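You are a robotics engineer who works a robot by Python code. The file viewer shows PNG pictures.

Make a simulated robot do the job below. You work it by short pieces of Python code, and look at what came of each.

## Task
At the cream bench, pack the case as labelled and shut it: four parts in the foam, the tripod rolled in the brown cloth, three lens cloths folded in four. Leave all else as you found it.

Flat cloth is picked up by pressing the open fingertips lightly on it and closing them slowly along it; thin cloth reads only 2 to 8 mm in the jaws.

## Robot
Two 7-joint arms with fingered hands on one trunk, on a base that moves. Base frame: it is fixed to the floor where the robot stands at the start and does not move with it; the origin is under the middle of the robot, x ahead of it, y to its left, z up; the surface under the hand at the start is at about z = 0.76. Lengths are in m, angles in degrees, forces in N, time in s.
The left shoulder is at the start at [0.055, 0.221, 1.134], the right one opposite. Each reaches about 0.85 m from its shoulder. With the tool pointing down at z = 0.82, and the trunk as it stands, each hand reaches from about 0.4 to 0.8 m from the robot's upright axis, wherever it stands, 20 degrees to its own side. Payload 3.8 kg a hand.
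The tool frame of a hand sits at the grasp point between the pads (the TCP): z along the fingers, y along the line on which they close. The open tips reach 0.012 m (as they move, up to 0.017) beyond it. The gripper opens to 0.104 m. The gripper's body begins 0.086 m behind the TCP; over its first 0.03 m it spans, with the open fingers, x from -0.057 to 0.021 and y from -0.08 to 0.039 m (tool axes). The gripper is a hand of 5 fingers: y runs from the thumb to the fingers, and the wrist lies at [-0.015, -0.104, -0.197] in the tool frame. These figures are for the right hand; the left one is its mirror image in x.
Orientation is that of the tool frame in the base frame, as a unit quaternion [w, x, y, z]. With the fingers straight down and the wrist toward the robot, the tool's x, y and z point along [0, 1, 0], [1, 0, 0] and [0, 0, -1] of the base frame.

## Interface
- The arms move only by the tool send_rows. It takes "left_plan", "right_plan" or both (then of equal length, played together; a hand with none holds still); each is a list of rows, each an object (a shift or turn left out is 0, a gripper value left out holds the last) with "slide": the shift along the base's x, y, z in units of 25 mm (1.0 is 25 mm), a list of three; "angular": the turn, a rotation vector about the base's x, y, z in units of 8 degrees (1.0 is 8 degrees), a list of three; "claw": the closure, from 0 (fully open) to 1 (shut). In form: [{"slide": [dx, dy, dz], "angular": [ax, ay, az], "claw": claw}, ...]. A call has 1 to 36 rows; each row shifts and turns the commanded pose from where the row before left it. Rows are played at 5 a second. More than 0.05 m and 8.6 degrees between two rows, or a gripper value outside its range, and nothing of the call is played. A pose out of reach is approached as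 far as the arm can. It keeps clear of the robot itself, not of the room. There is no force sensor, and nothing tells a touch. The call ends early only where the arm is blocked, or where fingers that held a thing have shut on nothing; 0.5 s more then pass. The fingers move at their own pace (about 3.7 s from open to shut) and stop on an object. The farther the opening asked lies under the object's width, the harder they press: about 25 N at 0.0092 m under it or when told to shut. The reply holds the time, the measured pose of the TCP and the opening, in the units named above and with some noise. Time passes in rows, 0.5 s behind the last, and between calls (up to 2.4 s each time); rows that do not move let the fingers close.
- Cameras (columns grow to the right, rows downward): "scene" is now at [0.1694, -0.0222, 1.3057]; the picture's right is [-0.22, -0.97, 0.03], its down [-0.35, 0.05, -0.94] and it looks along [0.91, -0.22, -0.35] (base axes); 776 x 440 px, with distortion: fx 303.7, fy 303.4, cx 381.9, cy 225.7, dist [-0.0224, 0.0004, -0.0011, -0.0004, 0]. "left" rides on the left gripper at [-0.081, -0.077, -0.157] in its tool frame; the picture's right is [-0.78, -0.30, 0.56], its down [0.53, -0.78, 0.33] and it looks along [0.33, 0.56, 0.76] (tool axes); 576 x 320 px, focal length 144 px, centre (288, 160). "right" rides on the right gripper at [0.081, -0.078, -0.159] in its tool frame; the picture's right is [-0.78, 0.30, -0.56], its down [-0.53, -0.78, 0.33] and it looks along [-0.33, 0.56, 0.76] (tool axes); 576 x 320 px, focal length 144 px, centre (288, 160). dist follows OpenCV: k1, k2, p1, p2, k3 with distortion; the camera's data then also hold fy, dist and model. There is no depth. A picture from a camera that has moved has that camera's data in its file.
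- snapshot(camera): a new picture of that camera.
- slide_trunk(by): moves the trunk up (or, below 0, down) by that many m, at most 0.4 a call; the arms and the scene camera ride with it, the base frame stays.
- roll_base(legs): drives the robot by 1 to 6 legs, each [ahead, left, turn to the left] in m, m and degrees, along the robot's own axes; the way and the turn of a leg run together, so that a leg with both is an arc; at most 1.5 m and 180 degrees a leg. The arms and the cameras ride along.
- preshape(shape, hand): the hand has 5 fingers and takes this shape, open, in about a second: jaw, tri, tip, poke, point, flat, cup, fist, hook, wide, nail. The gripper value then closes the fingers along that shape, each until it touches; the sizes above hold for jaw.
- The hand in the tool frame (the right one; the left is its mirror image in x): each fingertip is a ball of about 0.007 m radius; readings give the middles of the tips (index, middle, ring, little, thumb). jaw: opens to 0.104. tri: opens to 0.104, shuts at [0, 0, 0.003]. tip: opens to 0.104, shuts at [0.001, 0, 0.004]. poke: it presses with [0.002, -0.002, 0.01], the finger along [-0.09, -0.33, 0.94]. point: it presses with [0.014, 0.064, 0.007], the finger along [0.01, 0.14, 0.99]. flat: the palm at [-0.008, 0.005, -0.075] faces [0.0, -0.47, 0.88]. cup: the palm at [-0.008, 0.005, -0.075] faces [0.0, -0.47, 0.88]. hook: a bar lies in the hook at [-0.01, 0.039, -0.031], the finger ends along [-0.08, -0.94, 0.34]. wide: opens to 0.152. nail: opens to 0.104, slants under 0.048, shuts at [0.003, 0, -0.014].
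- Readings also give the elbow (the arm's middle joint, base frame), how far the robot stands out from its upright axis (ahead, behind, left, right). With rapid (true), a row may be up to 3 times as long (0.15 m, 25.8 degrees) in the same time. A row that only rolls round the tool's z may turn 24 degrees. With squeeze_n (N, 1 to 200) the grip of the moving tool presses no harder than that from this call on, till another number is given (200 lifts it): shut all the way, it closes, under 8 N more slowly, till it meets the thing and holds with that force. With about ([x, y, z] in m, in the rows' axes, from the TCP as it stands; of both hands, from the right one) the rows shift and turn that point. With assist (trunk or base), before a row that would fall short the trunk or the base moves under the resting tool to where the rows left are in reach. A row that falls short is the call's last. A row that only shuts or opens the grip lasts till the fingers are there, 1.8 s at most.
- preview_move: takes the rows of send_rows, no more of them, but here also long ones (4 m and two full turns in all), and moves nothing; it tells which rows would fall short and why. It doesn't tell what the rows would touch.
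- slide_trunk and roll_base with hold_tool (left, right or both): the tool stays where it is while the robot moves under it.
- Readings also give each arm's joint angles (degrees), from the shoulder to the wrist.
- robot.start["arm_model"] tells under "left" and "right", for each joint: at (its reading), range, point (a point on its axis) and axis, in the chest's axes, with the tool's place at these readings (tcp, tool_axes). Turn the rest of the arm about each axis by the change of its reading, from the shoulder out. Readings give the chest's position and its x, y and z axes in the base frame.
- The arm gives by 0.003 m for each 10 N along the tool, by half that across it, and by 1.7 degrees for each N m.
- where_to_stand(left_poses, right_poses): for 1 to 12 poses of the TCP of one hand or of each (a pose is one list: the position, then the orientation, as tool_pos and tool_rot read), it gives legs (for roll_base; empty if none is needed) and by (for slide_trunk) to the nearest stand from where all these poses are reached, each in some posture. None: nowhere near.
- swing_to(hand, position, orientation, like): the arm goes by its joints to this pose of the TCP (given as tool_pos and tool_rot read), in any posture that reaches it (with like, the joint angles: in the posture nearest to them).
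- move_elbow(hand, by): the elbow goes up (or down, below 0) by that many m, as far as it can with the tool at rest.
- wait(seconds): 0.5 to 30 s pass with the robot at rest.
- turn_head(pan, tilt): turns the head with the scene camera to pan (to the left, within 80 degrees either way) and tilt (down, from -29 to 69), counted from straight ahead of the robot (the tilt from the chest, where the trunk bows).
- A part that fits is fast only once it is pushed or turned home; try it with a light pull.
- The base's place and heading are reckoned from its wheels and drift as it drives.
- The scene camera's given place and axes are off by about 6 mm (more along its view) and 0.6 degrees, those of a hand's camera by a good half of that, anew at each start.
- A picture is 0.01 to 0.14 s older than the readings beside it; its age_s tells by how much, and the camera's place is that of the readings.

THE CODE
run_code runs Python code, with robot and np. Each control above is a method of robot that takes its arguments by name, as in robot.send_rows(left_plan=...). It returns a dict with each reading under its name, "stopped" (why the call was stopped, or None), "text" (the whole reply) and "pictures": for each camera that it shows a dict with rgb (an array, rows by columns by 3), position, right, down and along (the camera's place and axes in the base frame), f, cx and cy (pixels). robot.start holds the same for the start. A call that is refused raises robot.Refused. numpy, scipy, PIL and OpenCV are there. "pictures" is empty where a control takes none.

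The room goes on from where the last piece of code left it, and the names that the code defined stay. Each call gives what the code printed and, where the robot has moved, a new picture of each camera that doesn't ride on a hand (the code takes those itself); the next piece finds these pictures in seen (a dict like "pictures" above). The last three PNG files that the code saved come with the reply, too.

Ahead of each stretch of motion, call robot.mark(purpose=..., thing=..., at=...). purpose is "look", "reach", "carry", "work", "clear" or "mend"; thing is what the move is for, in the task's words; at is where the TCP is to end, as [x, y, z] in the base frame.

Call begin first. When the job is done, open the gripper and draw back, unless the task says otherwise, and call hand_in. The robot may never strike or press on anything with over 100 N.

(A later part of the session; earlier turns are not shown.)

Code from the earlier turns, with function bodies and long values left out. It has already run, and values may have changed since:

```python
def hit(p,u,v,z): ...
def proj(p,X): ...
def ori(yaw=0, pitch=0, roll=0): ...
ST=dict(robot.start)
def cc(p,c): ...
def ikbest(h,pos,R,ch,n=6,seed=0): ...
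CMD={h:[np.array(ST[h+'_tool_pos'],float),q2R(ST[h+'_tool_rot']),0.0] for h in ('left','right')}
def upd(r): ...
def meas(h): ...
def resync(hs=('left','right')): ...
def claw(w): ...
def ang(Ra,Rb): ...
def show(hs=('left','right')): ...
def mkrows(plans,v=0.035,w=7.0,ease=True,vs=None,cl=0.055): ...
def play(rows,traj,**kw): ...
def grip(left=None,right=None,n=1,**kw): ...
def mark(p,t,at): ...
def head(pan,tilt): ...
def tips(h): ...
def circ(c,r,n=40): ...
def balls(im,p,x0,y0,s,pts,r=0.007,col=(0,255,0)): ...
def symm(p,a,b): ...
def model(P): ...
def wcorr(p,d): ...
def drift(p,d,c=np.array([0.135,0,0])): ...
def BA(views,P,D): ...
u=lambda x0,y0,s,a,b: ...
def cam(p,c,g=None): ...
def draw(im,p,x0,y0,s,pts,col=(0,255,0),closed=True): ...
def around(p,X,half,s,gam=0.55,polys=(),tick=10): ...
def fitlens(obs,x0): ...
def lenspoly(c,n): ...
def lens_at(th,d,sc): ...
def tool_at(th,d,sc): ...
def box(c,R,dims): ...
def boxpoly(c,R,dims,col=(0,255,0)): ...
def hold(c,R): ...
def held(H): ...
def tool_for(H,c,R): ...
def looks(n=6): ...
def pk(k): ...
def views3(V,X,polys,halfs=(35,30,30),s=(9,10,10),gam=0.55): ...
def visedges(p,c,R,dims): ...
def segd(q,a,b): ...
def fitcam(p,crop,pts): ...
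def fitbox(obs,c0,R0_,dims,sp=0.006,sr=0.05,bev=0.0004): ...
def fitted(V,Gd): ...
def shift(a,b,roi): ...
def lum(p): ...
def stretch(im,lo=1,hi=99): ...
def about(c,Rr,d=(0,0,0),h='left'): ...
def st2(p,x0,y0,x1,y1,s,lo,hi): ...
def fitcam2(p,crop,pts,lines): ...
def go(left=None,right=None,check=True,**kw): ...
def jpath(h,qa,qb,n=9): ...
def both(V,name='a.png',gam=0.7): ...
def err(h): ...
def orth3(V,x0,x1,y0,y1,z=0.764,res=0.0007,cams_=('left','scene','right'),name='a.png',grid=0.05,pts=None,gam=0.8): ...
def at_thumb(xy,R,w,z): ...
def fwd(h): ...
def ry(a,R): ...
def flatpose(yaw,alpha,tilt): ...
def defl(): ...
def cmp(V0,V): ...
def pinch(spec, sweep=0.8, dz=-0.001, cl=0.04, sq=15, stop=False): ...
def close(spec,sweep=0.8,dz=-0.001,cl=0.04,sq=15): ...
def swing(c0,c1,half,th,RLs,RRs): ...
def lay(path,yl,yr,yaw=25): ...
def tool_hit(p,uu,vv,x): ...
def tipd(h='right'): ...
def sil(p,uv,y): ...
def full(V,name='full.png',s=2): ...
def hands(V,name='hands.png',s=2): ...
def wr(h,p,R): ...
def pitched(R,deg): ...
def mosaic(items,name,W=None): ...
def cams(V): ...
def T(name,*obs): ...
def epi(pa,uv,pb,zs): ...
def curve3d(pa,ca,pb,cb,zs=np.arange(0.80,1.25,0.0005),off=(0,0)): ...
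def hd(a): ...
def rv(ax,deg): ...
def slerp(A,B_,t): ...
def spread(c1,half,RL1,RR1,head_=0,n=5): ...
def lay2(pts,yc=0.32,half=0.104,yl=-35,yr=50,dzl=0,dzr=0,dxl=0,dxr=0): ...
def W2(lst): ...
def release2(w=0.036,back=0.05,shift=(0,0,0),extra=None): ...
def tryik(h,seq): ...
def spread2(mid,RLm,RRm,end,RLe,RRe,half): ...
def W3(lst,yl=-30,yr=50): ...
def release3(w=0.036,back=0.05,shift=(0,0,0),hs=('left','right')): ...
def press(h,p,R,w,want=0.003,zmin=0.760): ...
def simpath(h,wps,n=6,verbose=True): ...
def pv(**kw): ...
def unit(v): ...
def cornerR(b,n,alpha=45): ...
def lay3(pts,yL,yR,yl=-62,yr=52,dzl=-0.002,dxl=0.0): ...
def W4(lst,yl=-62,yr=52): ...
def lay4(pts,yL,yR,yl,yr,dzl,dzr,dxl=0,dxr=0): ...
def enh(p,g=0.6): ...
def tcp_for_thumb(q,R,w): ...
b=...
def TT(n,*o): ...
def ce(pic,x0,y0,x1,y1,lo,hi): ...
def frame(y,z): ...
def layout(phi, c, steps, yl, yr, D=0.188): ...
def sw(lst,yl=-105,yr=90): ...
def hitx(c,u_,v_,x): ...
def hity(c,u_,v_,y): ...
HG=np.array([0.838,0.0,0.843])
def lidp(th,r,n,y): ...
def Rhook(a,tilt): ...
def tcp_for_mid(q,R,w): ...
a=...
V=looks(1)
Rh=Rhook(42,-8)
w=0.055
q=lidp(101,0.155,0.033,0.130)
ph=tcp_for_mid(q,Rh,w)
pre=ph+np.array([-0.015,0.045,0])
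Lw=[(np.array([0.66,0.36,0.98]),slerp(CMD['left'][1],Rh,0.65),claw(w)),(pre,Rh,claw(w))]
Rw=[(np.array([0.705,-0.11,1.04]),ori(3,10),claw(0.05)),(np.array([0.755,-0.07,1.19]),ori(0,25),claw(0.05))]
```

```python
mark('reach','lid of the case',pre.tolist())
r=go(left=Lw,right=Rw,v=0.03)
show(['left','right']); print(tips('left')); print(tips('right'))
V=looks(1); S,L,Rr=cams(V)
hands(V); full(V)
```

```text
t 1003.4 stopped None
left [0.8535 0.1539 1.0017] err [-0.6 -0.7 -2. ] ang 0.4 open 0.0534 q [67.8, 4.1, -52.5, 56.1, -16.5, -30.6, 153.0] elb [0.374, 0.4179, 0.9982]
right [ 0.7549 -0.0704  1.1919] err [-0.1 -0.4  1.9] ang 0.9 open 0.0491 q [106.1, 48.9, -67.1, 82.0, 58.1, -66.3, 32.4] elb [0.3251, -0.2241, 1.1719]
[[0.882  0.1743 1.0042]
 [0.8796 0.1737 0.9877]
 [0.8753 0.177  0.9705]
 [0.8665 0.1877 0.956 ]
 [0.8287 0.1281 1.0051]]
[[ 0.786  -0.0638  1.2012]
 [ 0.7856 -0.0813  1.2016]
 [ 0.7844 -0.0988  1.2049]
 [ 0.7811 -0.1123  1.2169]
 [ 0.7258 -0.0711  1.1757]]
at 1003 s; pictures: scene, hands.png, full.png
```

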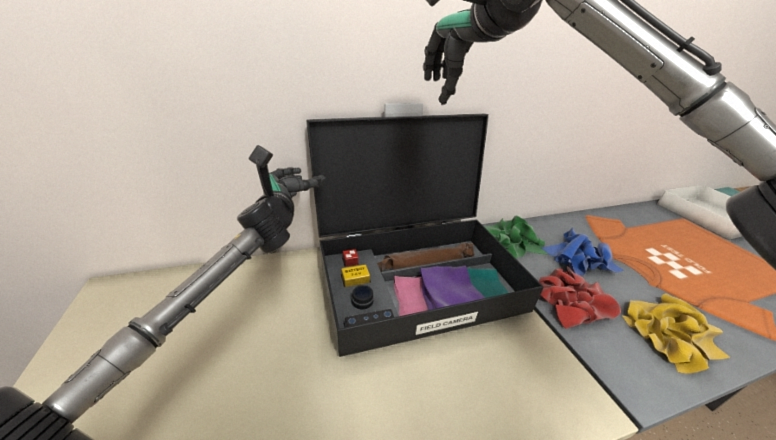

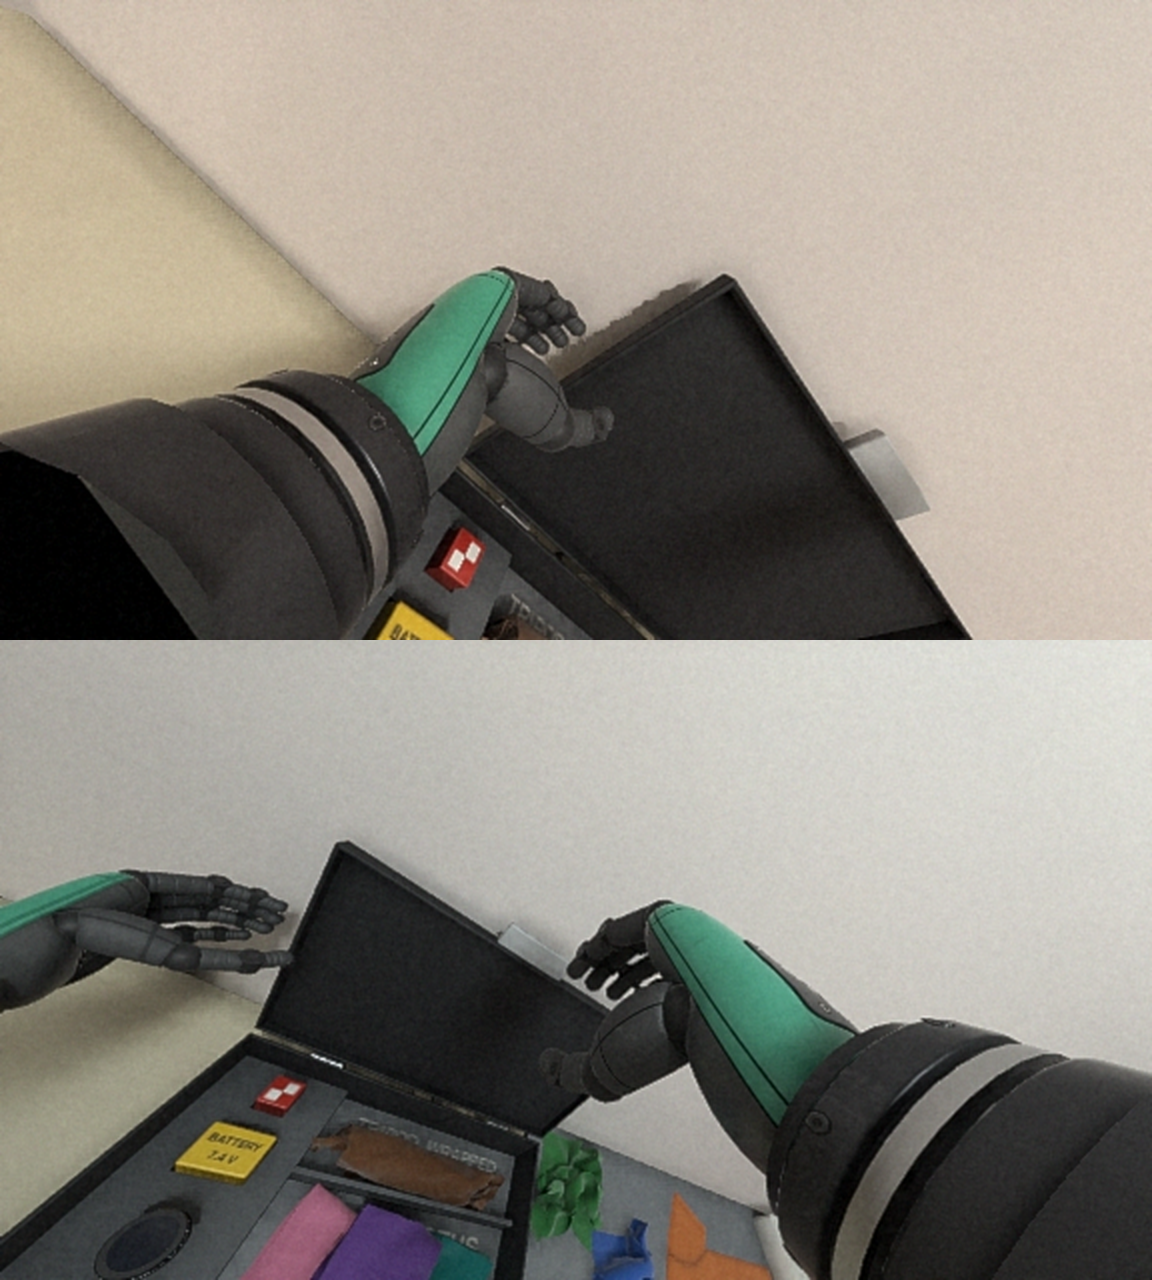

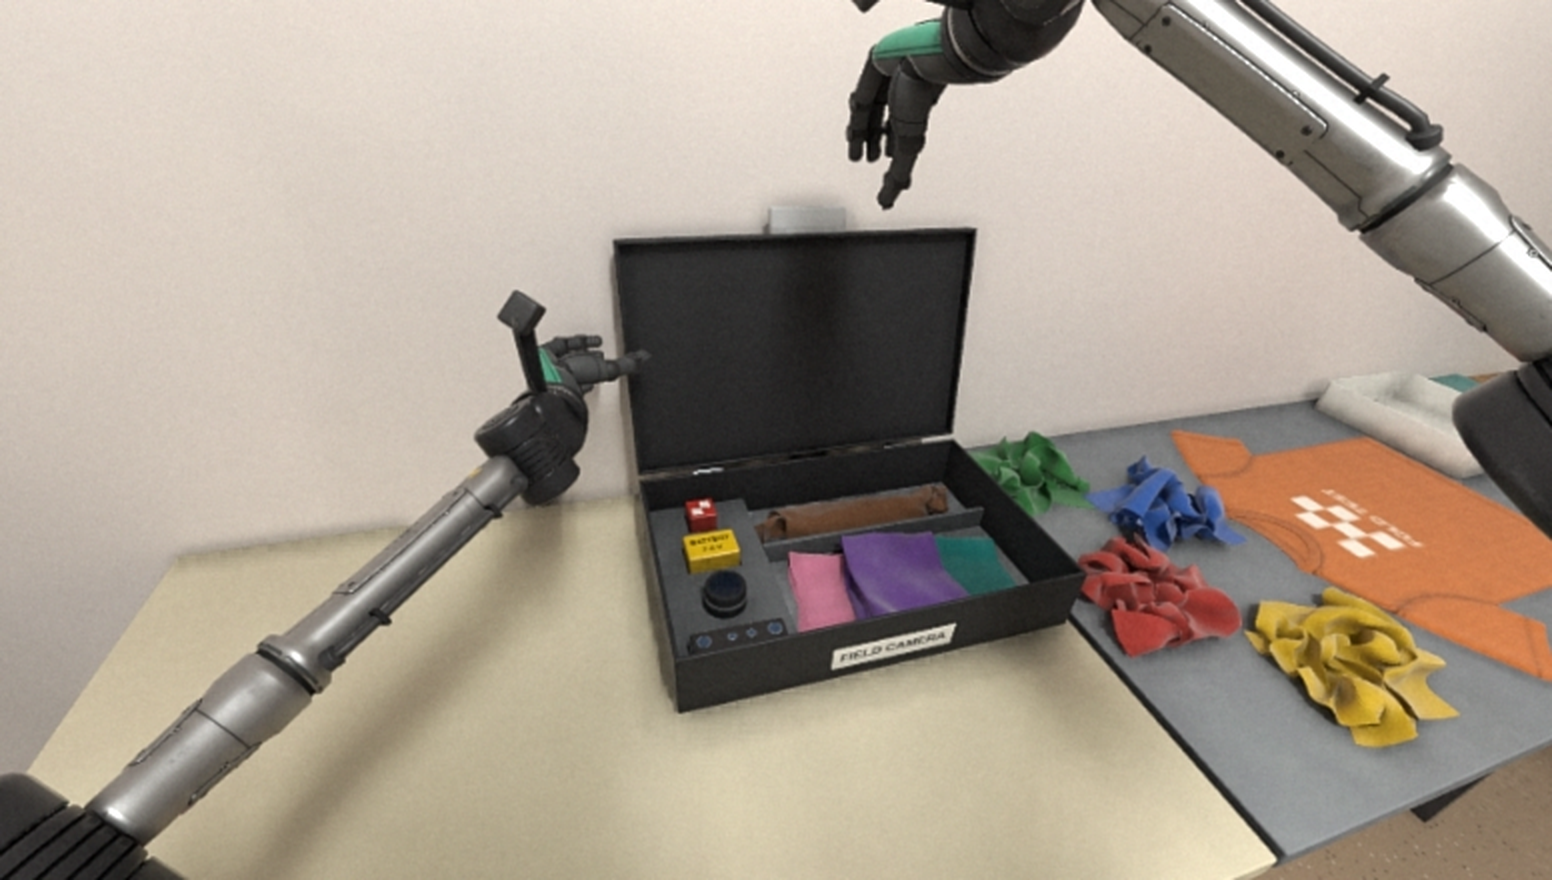

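```python
import cv2
from PIL import Image
def overlay(pic,cm,box,sc,segs,pts=(),gamma=0.6):
    x0,y0,x1,y1=box
    im=(255*(pic['rgb'][y0:y1,x0:x1]/255.)**gamma).astype(np.uint8)
    im=cv2.resize(im,None,fx=sc,fy=sc,interpolation=cv2.INTER_CUBIC)
    f=lambda p:tuple(int(round(a)) for a in ((np.array(proj(cm,p))[:2]-[x0,y0]+0.5)*sc-0.5))
    for a,b,c in segs: cv2.line(im,f(a),f(b),c,1)
    for p in pts: cv2.circle(im,f(p),4,(255,255,0),1)
    return im
def lidsegs(th):
    s=[]
    for n,c in((0,(255,0,0)),(0.019,(0,255,0))):
        s+=[(lidp(th,0,n,0.146),lidp(th,0.271,n,0.146),c),(lidp(th,0.271,n,0.146),lidp(th,0.271,n,-0.28),c),(lidp(th,0,n,-0.28),lidp(th,0.271,n,-0.28),c)]
    c=(0,128,255)
    s+=[(lidp(th,0.271,0.013,-0.024),lidp(th,0.301,0.013,-0.024),c),(lidp(th,0.301,0.013,-0.024),lidp(th,0.301,0.013,-0.114),c),(lidp(th,0.301,0.013,-0.114),lidp(th,0.271,0.013,-0.114),c)]
    return s
a=overlay(V['left'],L,(220,110,480,300),5,lidsegs(101),tips('left'))
Image.fromarray(a).save('a.png')
b=overlay(V['right'],Rr,(80,80,340,270),5,lidsegs(101),tips('left'))
Image.fromarray(b).save('b.png')
```

```text
Traceback (most recent call last):
  File "code463", line 18, in <module>
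    a=overlay(V['left'],L,(220,110,480,300),5,lidsegs(101),tips('left'))
  File "code463", line 8, in overlay
    for a,b,c in segs: cv2.line(im,f(a),f(b),c,1)
                                   ~^^^
  File "code463", line 7, in <lambda>
    f=lambda p:tuple(int(round(a)) for a in ((np.array(proj(cm,p))[:2]-[x0,y0]+0.5)*sc-0.5))
               ~~~~~^^^^^^^^^^^^^^^^^^^^^^^^^^^^^^^^^^^^^^^^^^^^^^^^^^^^^^^^^^^^^^^^^^^^^^^^
  File "code463", line 7, in <genexpr>
    f=lambda p:tuple(int(round(a)) for a in ((np.array(proj(cm,p))[:2]-[x0,y0]+0.5)*sc-0.5))
                         ~~~~~^^^
TypeError: type numpy.ndarray doesn't define __round__ method
at 1003 s; pictures: none, as the robot has not moved
```

```python
def overlay(pic,cm,box,sc,segs,pts=(),gamma=0.6):
    x0,y0,x1,y1=box
    im=(255*(pic['rgb'][y0:y1,x0:x1]/255.)**gamma).astype(np.uint8)
    im=cv2.resize(im,None,fx=sc,fy=sc,interpolation=cv2.INTER_CUBIC)
    f=lambda p:tuple(int(round(float(a))) for a in ((np.array(proj(cm,p)).ravel()[:2]-[x0,y0]+0.5)*sc-0.5))
    for a,b,c in segs: cv2.line(im,f(a),f(b),c,1)
    for p in pts: cv2.circle(im,f(p),4,(255,255,0),1)
    return im
a=overlay(V['left'],L,(220,110,480,300),5,lidsegs(101),tips('left'))
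Image.fromarray(a).save('a.png')
b=overlay(V['right'],Rr,(80,80,340,270),5,lidsegs(101),tips('left'))
Image.fromarray(b).save('b.png')
```

```text
at 1003 s; pictures: a.png, b.png
```

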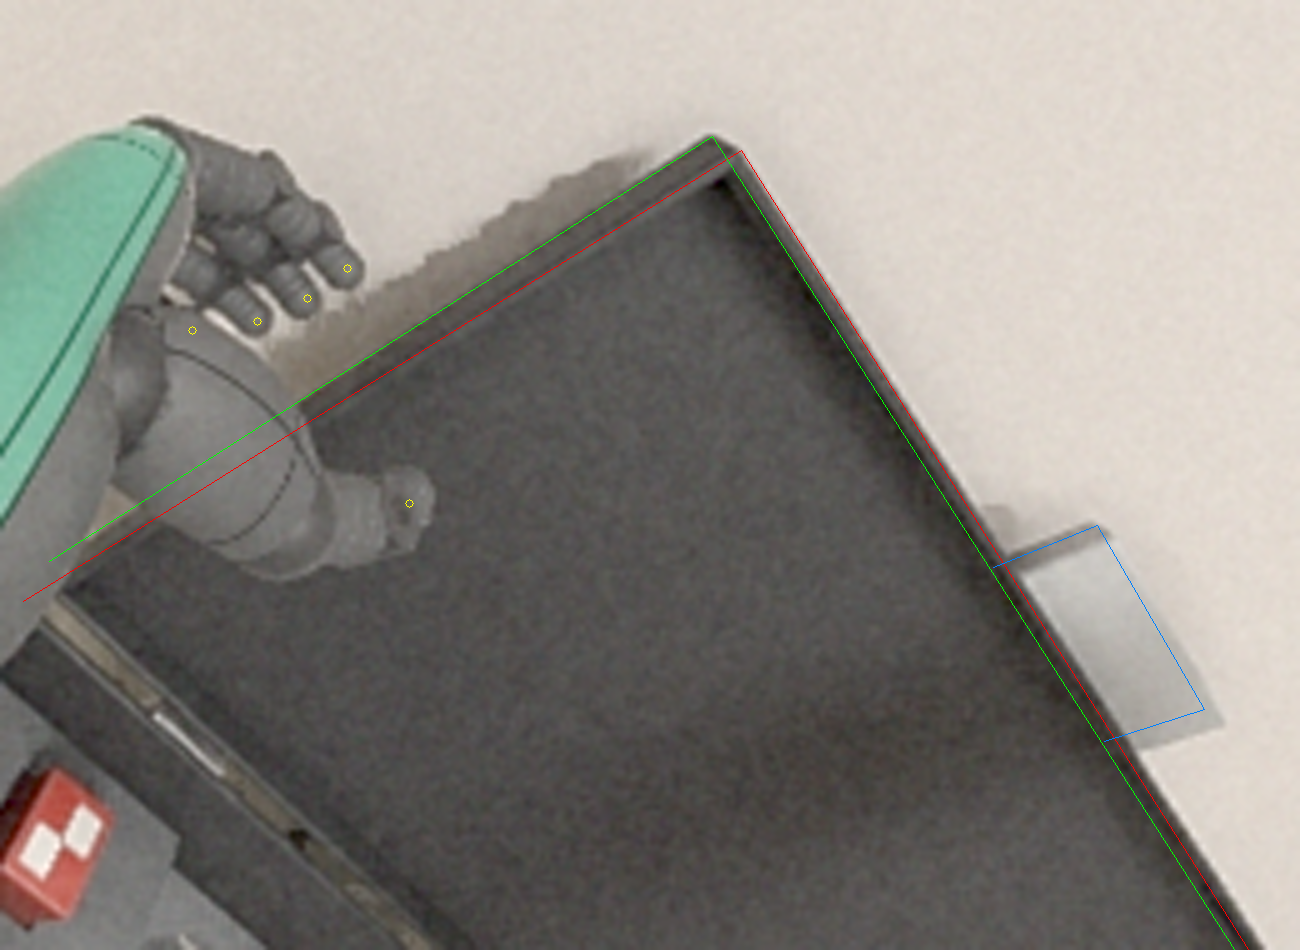

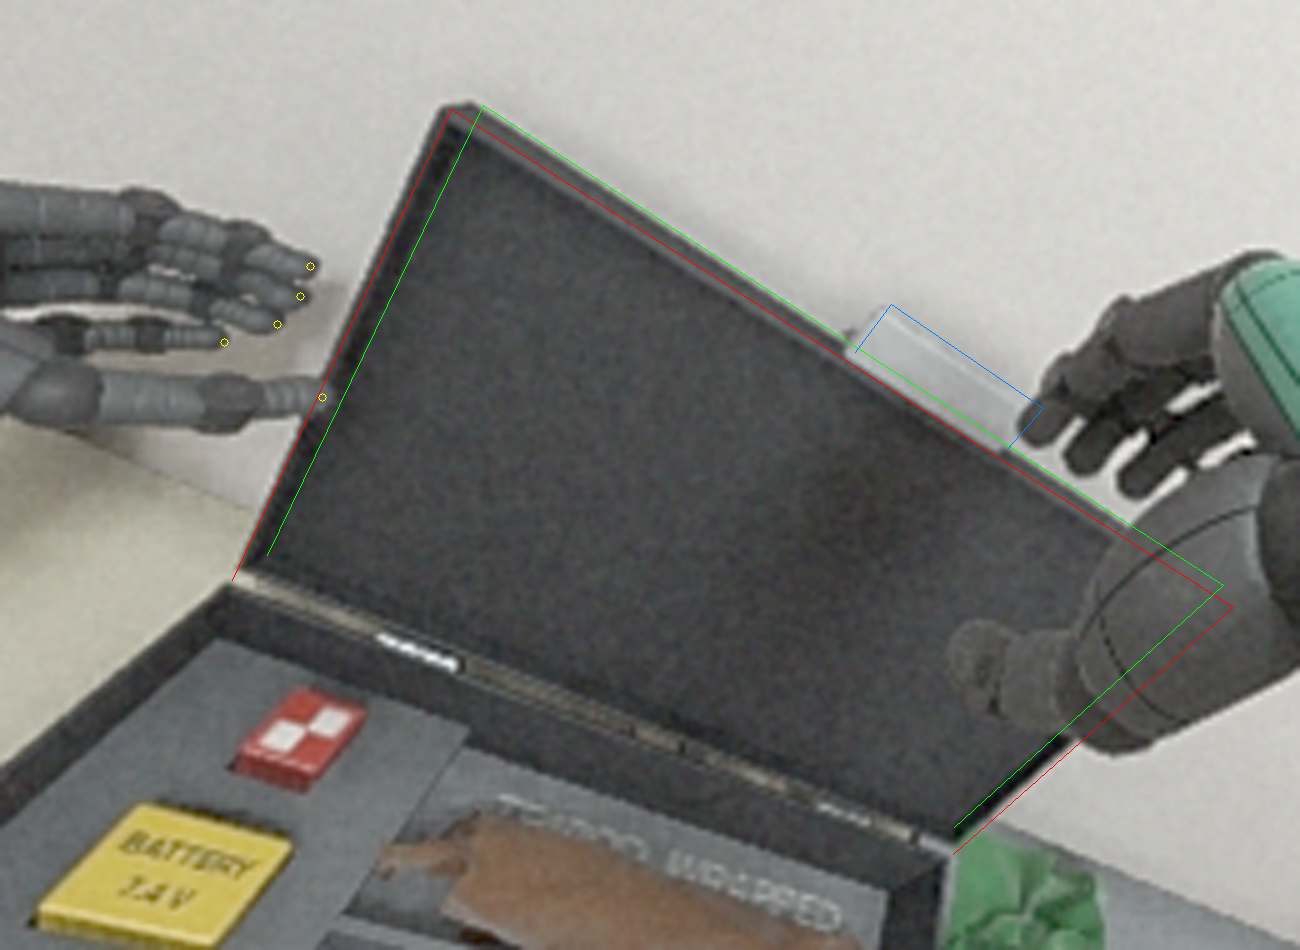

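```python
for uv in [(30,16),(100,85),(150,133),(180,163)]:
    print(hit(L,*uv,0.762))
mosaic([(V['left'],0,0,260,220,5)],'a.png')
def hookpose(th,w,dn=0.0):
    R=Rhook(42,-8+(101-th)*0.72)
    q=lidp(th,0.155,0.033+dn,0.130)
    return tcp_for_mid(q,R,w),R
print(hookpose(101,0.055)[0],ph)
seq=[(ph+np.array([0,0.028,0]),Rh,claw(0.055)),(ph,Rh,claw(0.055))]
for th,w_ in((97,0.045),(92,0.036),(86,0.03),(80,0.03),(76,0.03)):
    p,R=hookpose(th,w_); seq.append((p,R,claw(w_)))
    # thumb in lid coordinates
    t=p+R@np.array([0,-(w_/2+0.0075),0.003]); d=t-lidp(th,0,0,t[1]); tt=np.radians(th)
    print(th,p,'thumb r,n,y',d@np.array([-np.cos(tt),0,np.sin(tt)]).round(4),(d@np.array([np.sin(tt),0,np.cos(tt)])).round(4),t[1].round(4))
print(pv(left=seq,v=0.01))
```

```text
[0.912  0.6552 0.762 ]
[0.9126 0.5117 0.762 ]
[0.9152 0.3904 0.762 ]
[0.9149 0.3039 0.762 ]
[0.8691 0.1096 1.0037] [0.8691 0.1096 1.0037]
97 [0.8618 0.1129 1.006 ] thumb r,n,y 0.16440589342130055 -0.0134 0.0906
92 [0.8511 0.1159 1.0083] thumb r,n,y 0.16565471824348912 -0.0063 0.0966
86 [0.8362 0.1179 1.01  ] thumb r,n,y 0.16675946491799754 -0.0015 0.1006
80 [0.819  0.1179 1.0099] thumb r,n,y 0.1677992303940097 -0.0011 0.1006
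76 [0.8075 0.1179 1.0088] thumb r,n,y 0.16849452470163745 -0.0008 0.1006
every row is in reach
left
at 1003 s; pictures: scene, a.png
```

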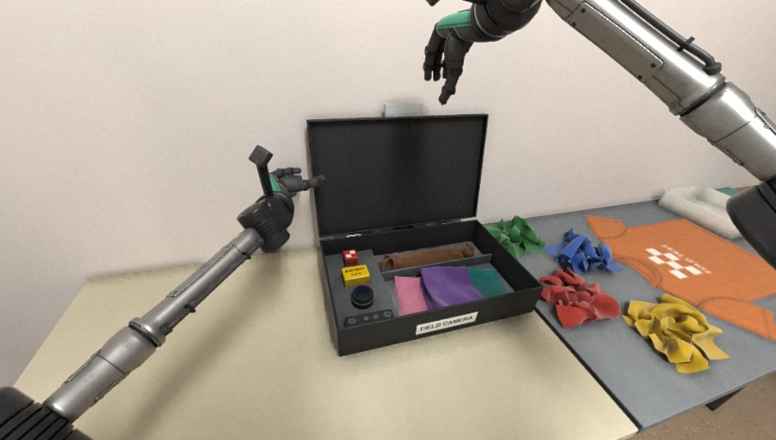

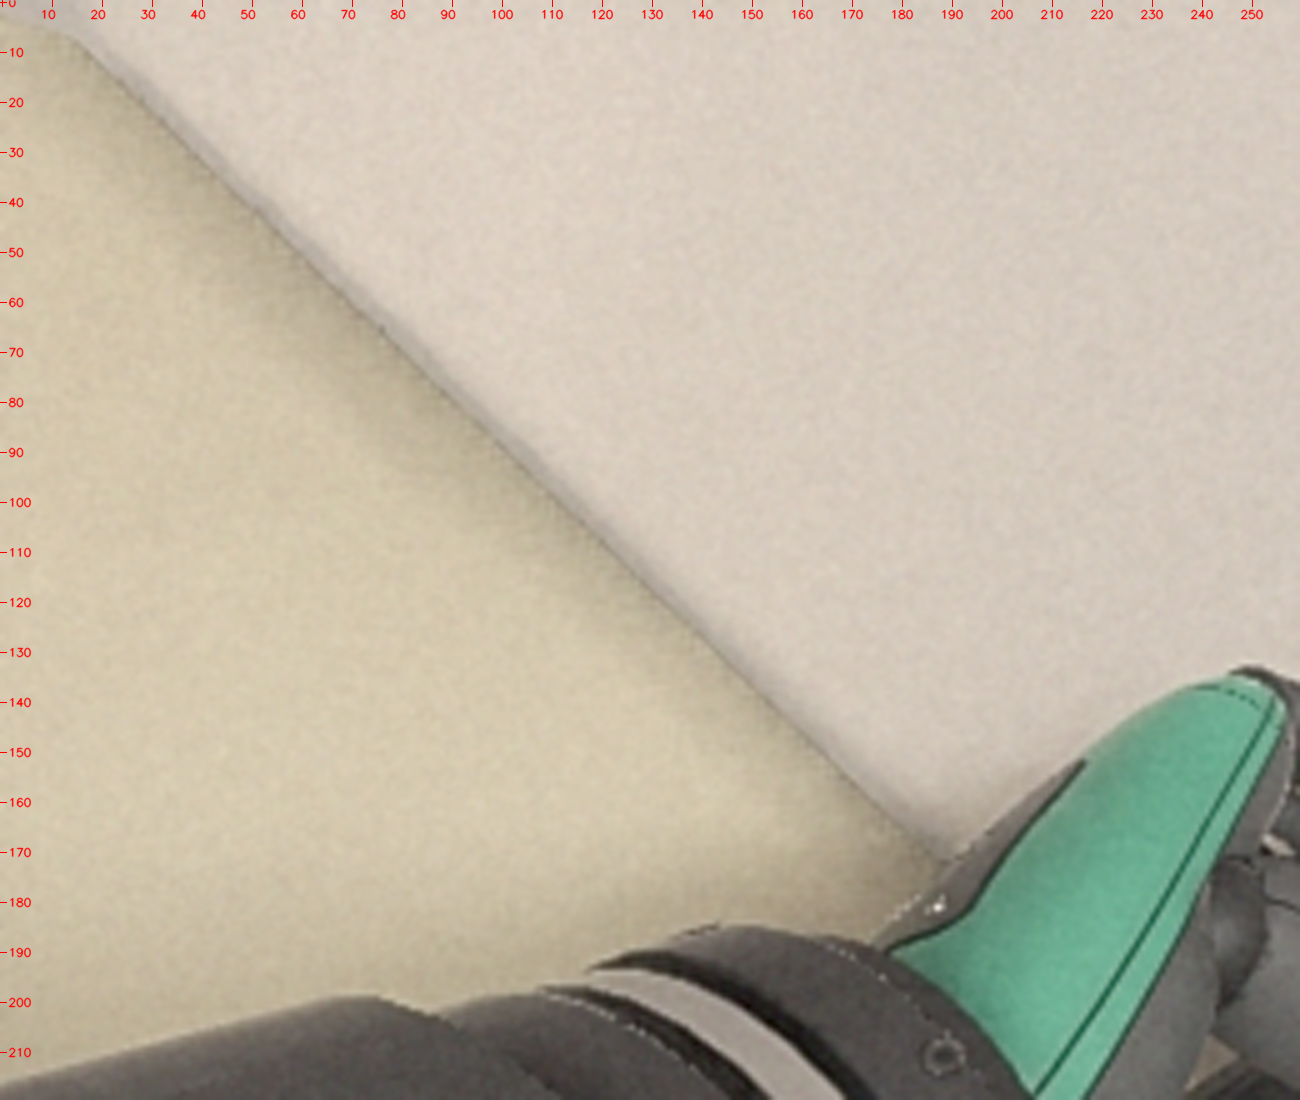

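```python
mark('reach','lid of the case',ph.tolist())
r=go(left=seq[:2],v=0.012)
show(['left']); print(tips('left'))
V=looks(1); S,L,Rr=cams(V)
a=overlay(V['left'],L,(220,110,480,300),5,lidsegs(101),tips('left'))
Image.fromarray(a).save('a.png')
b=overlay(V['right'],Rr,(80,80,340,270),5,lidsegs(101),tips('left'))
Image.fromarray(b).save('b.png')
```

```text
t 1005.0 stopped None
left [0.869  0.1109 1.0018] err [-0.1  1.3 -1.9] ang 0.4 open 0.0538 q [75.0, -5.5, -57.5, 39.2, -22.2, -27.2, 163.5] elb [0.3842, 0.3679, 1.0312]
[[0.8984 0.1313 1.0032]
 [0.8951 0.1307 0.9879]
 [0.8908 0.1341 0.9707]
 [0.8835 0.1453 0.9566]
 [0.8443 0.0851 1.0052]]
at 1005 s; pictures: scene, a.png, b.png
```

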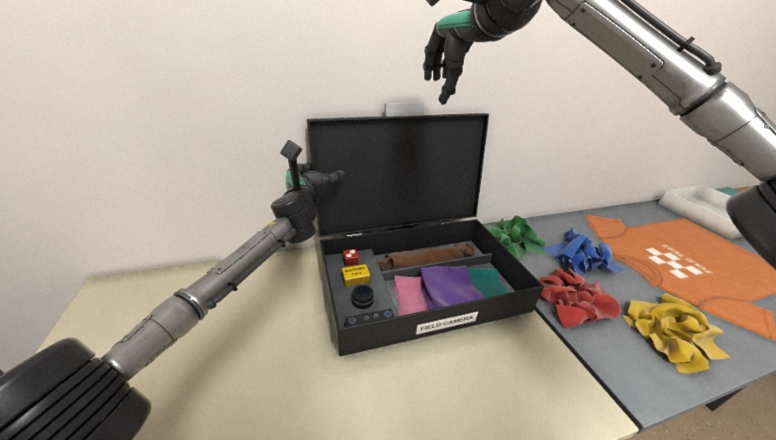

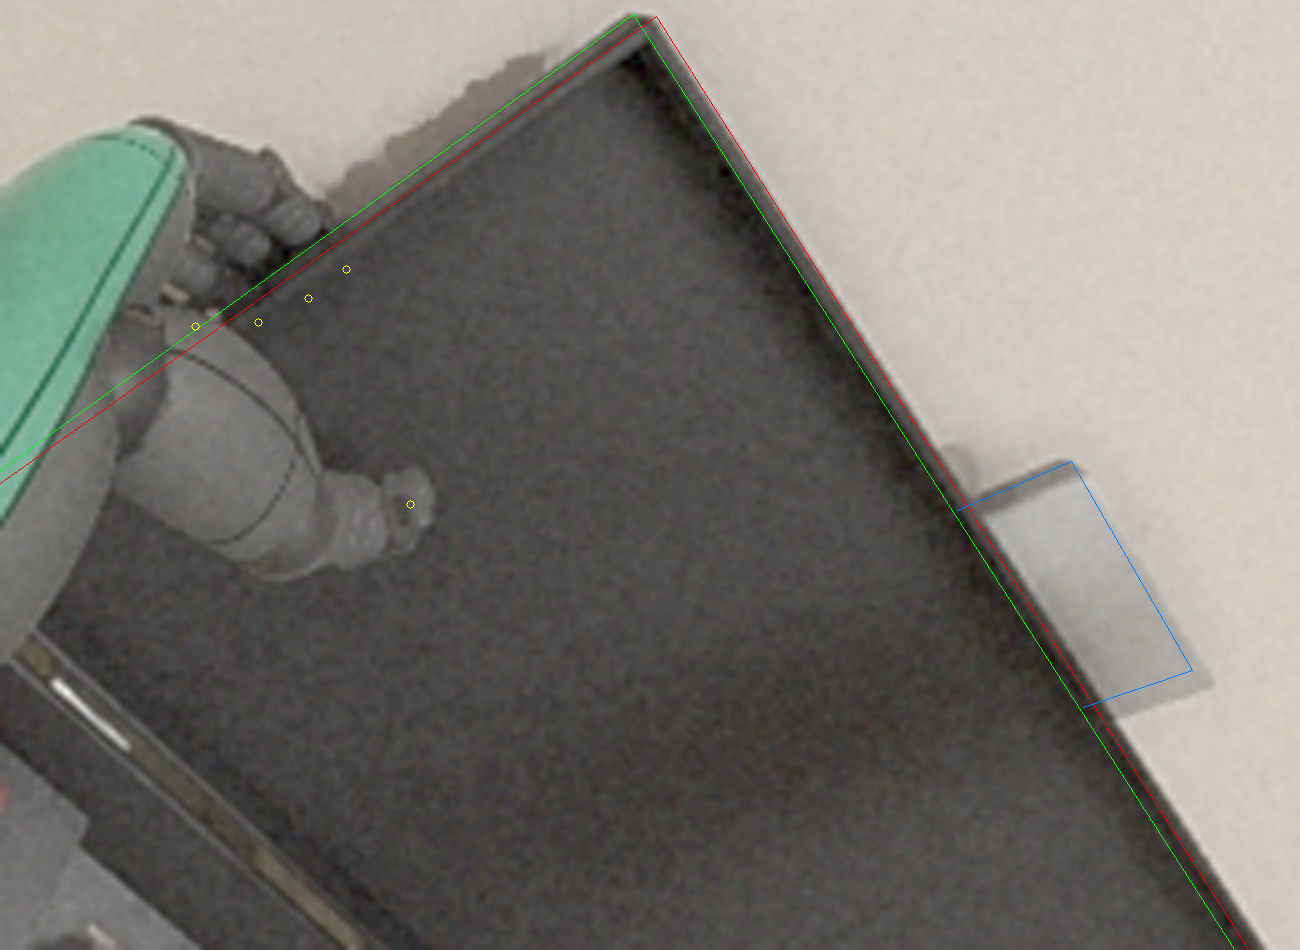

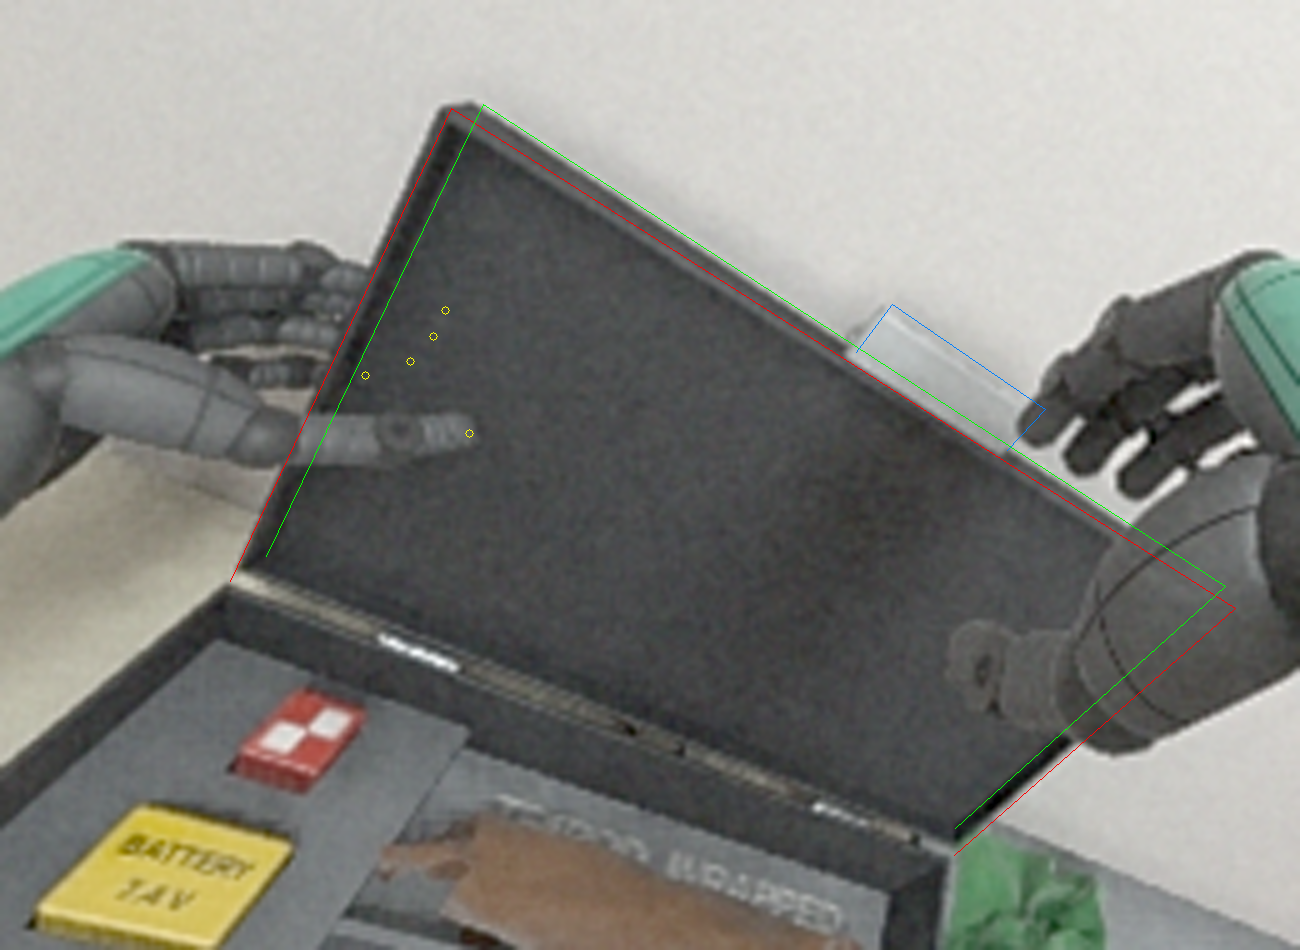

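```python
seq2=[]
for th,w_,dn in((99.5,0.043,-0.003),(96,0.032,-0.004),(91,0.025,-0.004),(86,0.023,-0.004),(81,0.023,-0.004),(76,0.023,-0.004)):
    p,R=hookpose(th,w_,dn); seq2.append((p,R,claw(w_)))
mark('work','lid of the case',seq2[-1][0].tolist())
r=go(left=seq2,v=0.007,squeeze_n=10)
show(['left']); print(tips('left'))
V=looks(1); S,L,Rr=cams(V)
a=overlay(V['left'],L,(220,60,520,300),4,lidsegs(76),tips('left'))
Image.fromarray(a).save('a.png')
b=overlay(V['right'],Rr,(60,60,380,300),4,lidsegs(76),tips('left'))
Image.fromarray(b).save('b.png')
full(V)
```

```text
t 1008.1 stopped None
left [0.8045 0.1211 1.0074] err [-1.7  0.8 -0.9] ang 0.4 open 0.0203 q [44.9, -17.2, -16.6, 61.5, -89.7, -11.1, 171.9] elb [0.2988, 0.326, 0.9259]
[[0.817  0.1296 1.0161]
 [0.8203 0.1289 0.9984]
 [0.8223 0.1325 0.9822]
 [0.825  0.15   0.9671]
 [0.7972 0.1121 1.0062]]
at 1008 s; pictures: scene, a.png, b.png, full.png
```

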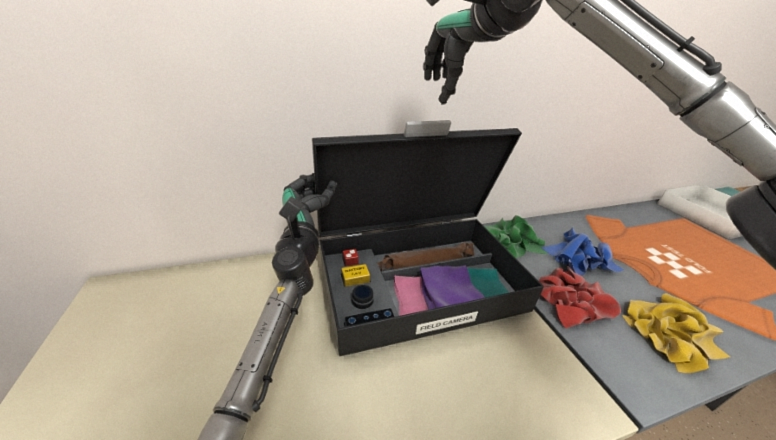

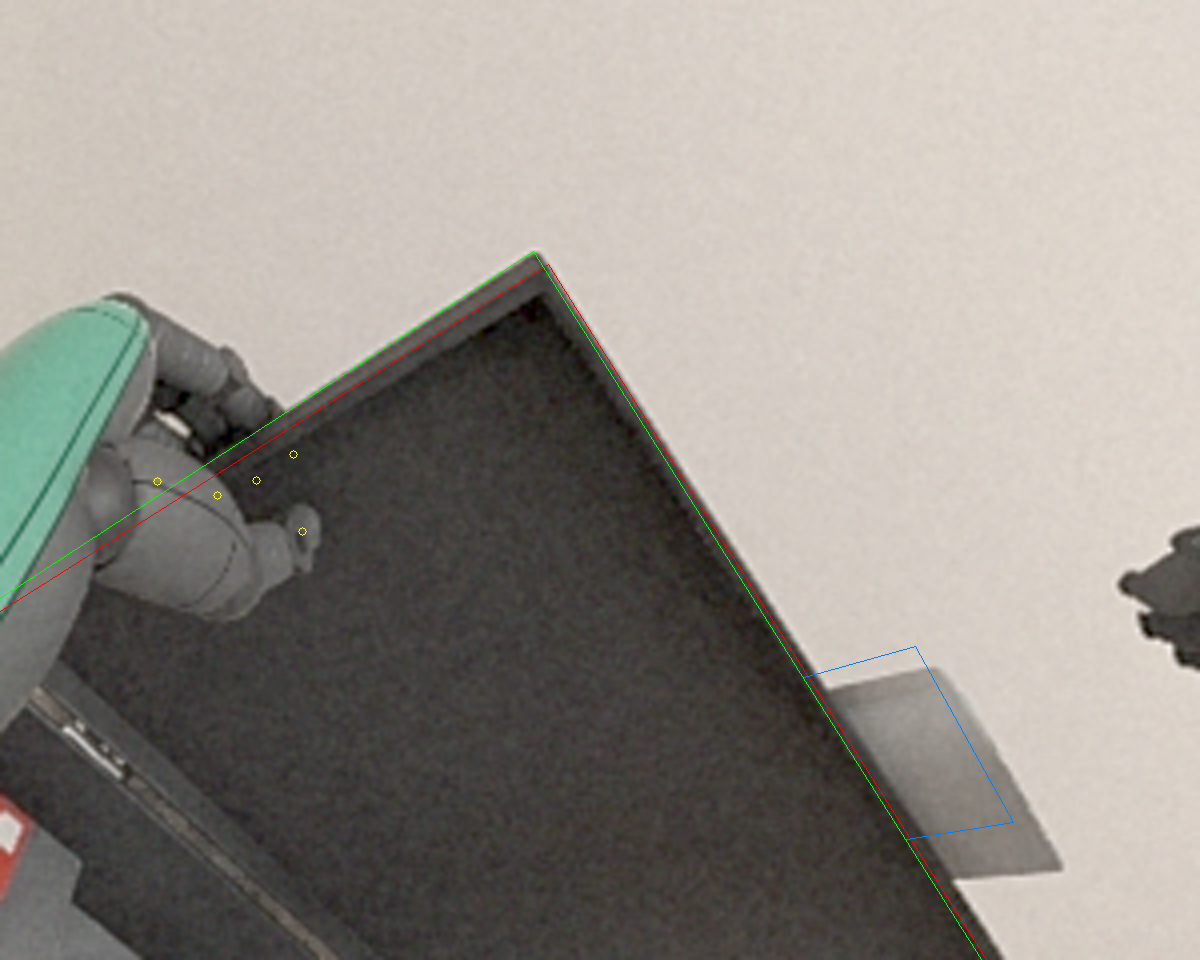

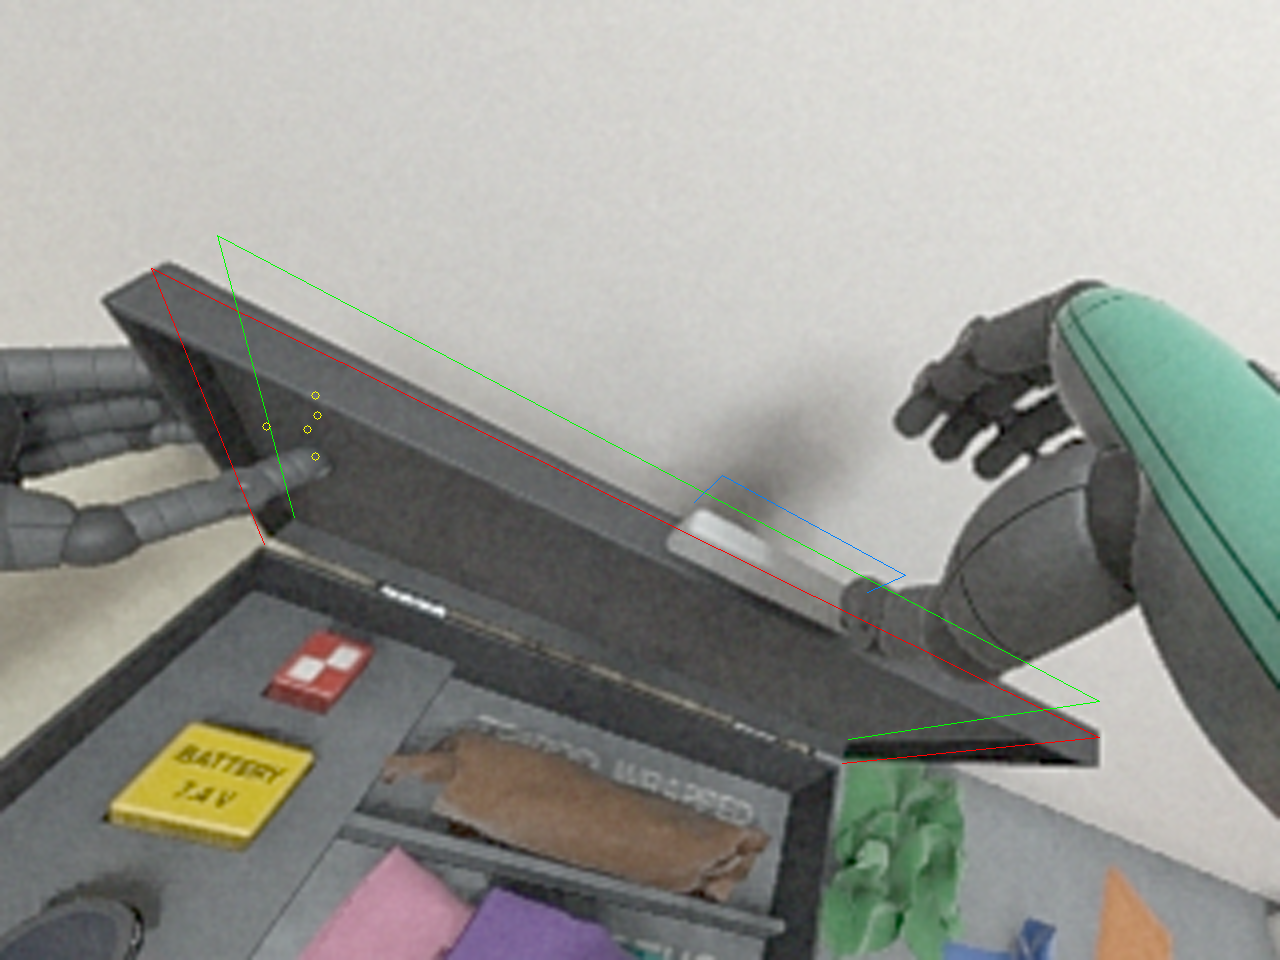

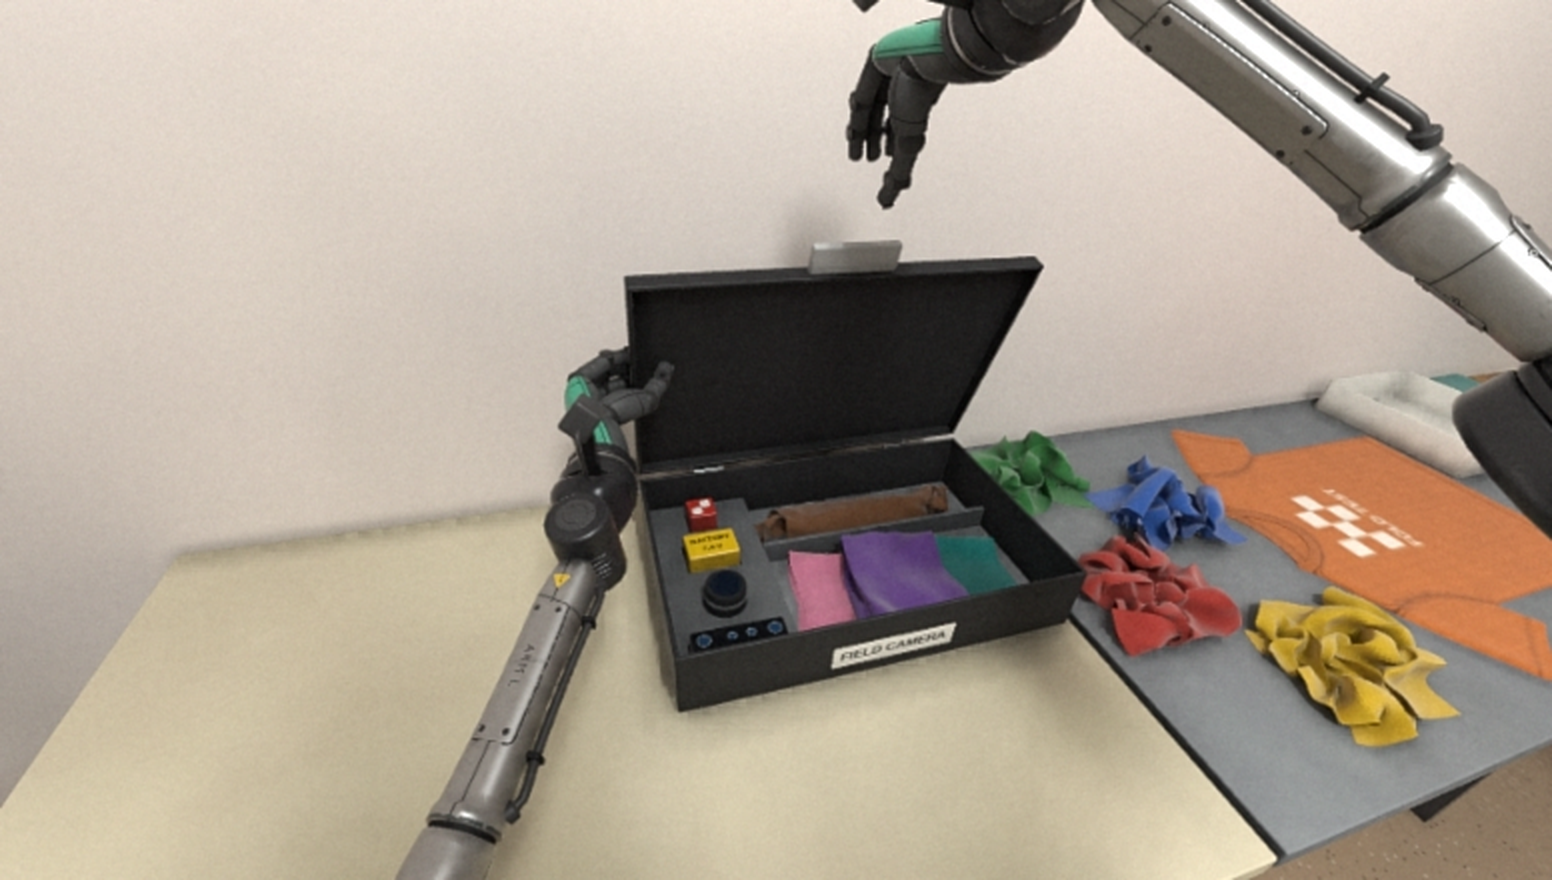

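```python
mosaic([(enh(V['scene'],0.7),390,105,470,150,12),(enh(V['left'],0.7),415,215,495,290,9)],'a.png')
mosaic([(enh(V['right'],0.7),215,175,305,235,12),(enh(V['right'],0.7),75,115,125,150,12)],'b.png')
mosaic([(enh(V['scene'],0.7),300,128,340,155,12),(enh(V['scene'],0.7),500,118,540,148,12),(enh(V['left'],0.7),335,112,375,145,12),(enh(V['right'],0.7),315,230,350,260,12)],'c.png')
```

```text
at 1008 s; pictures: a.png, b.png, c.png
```

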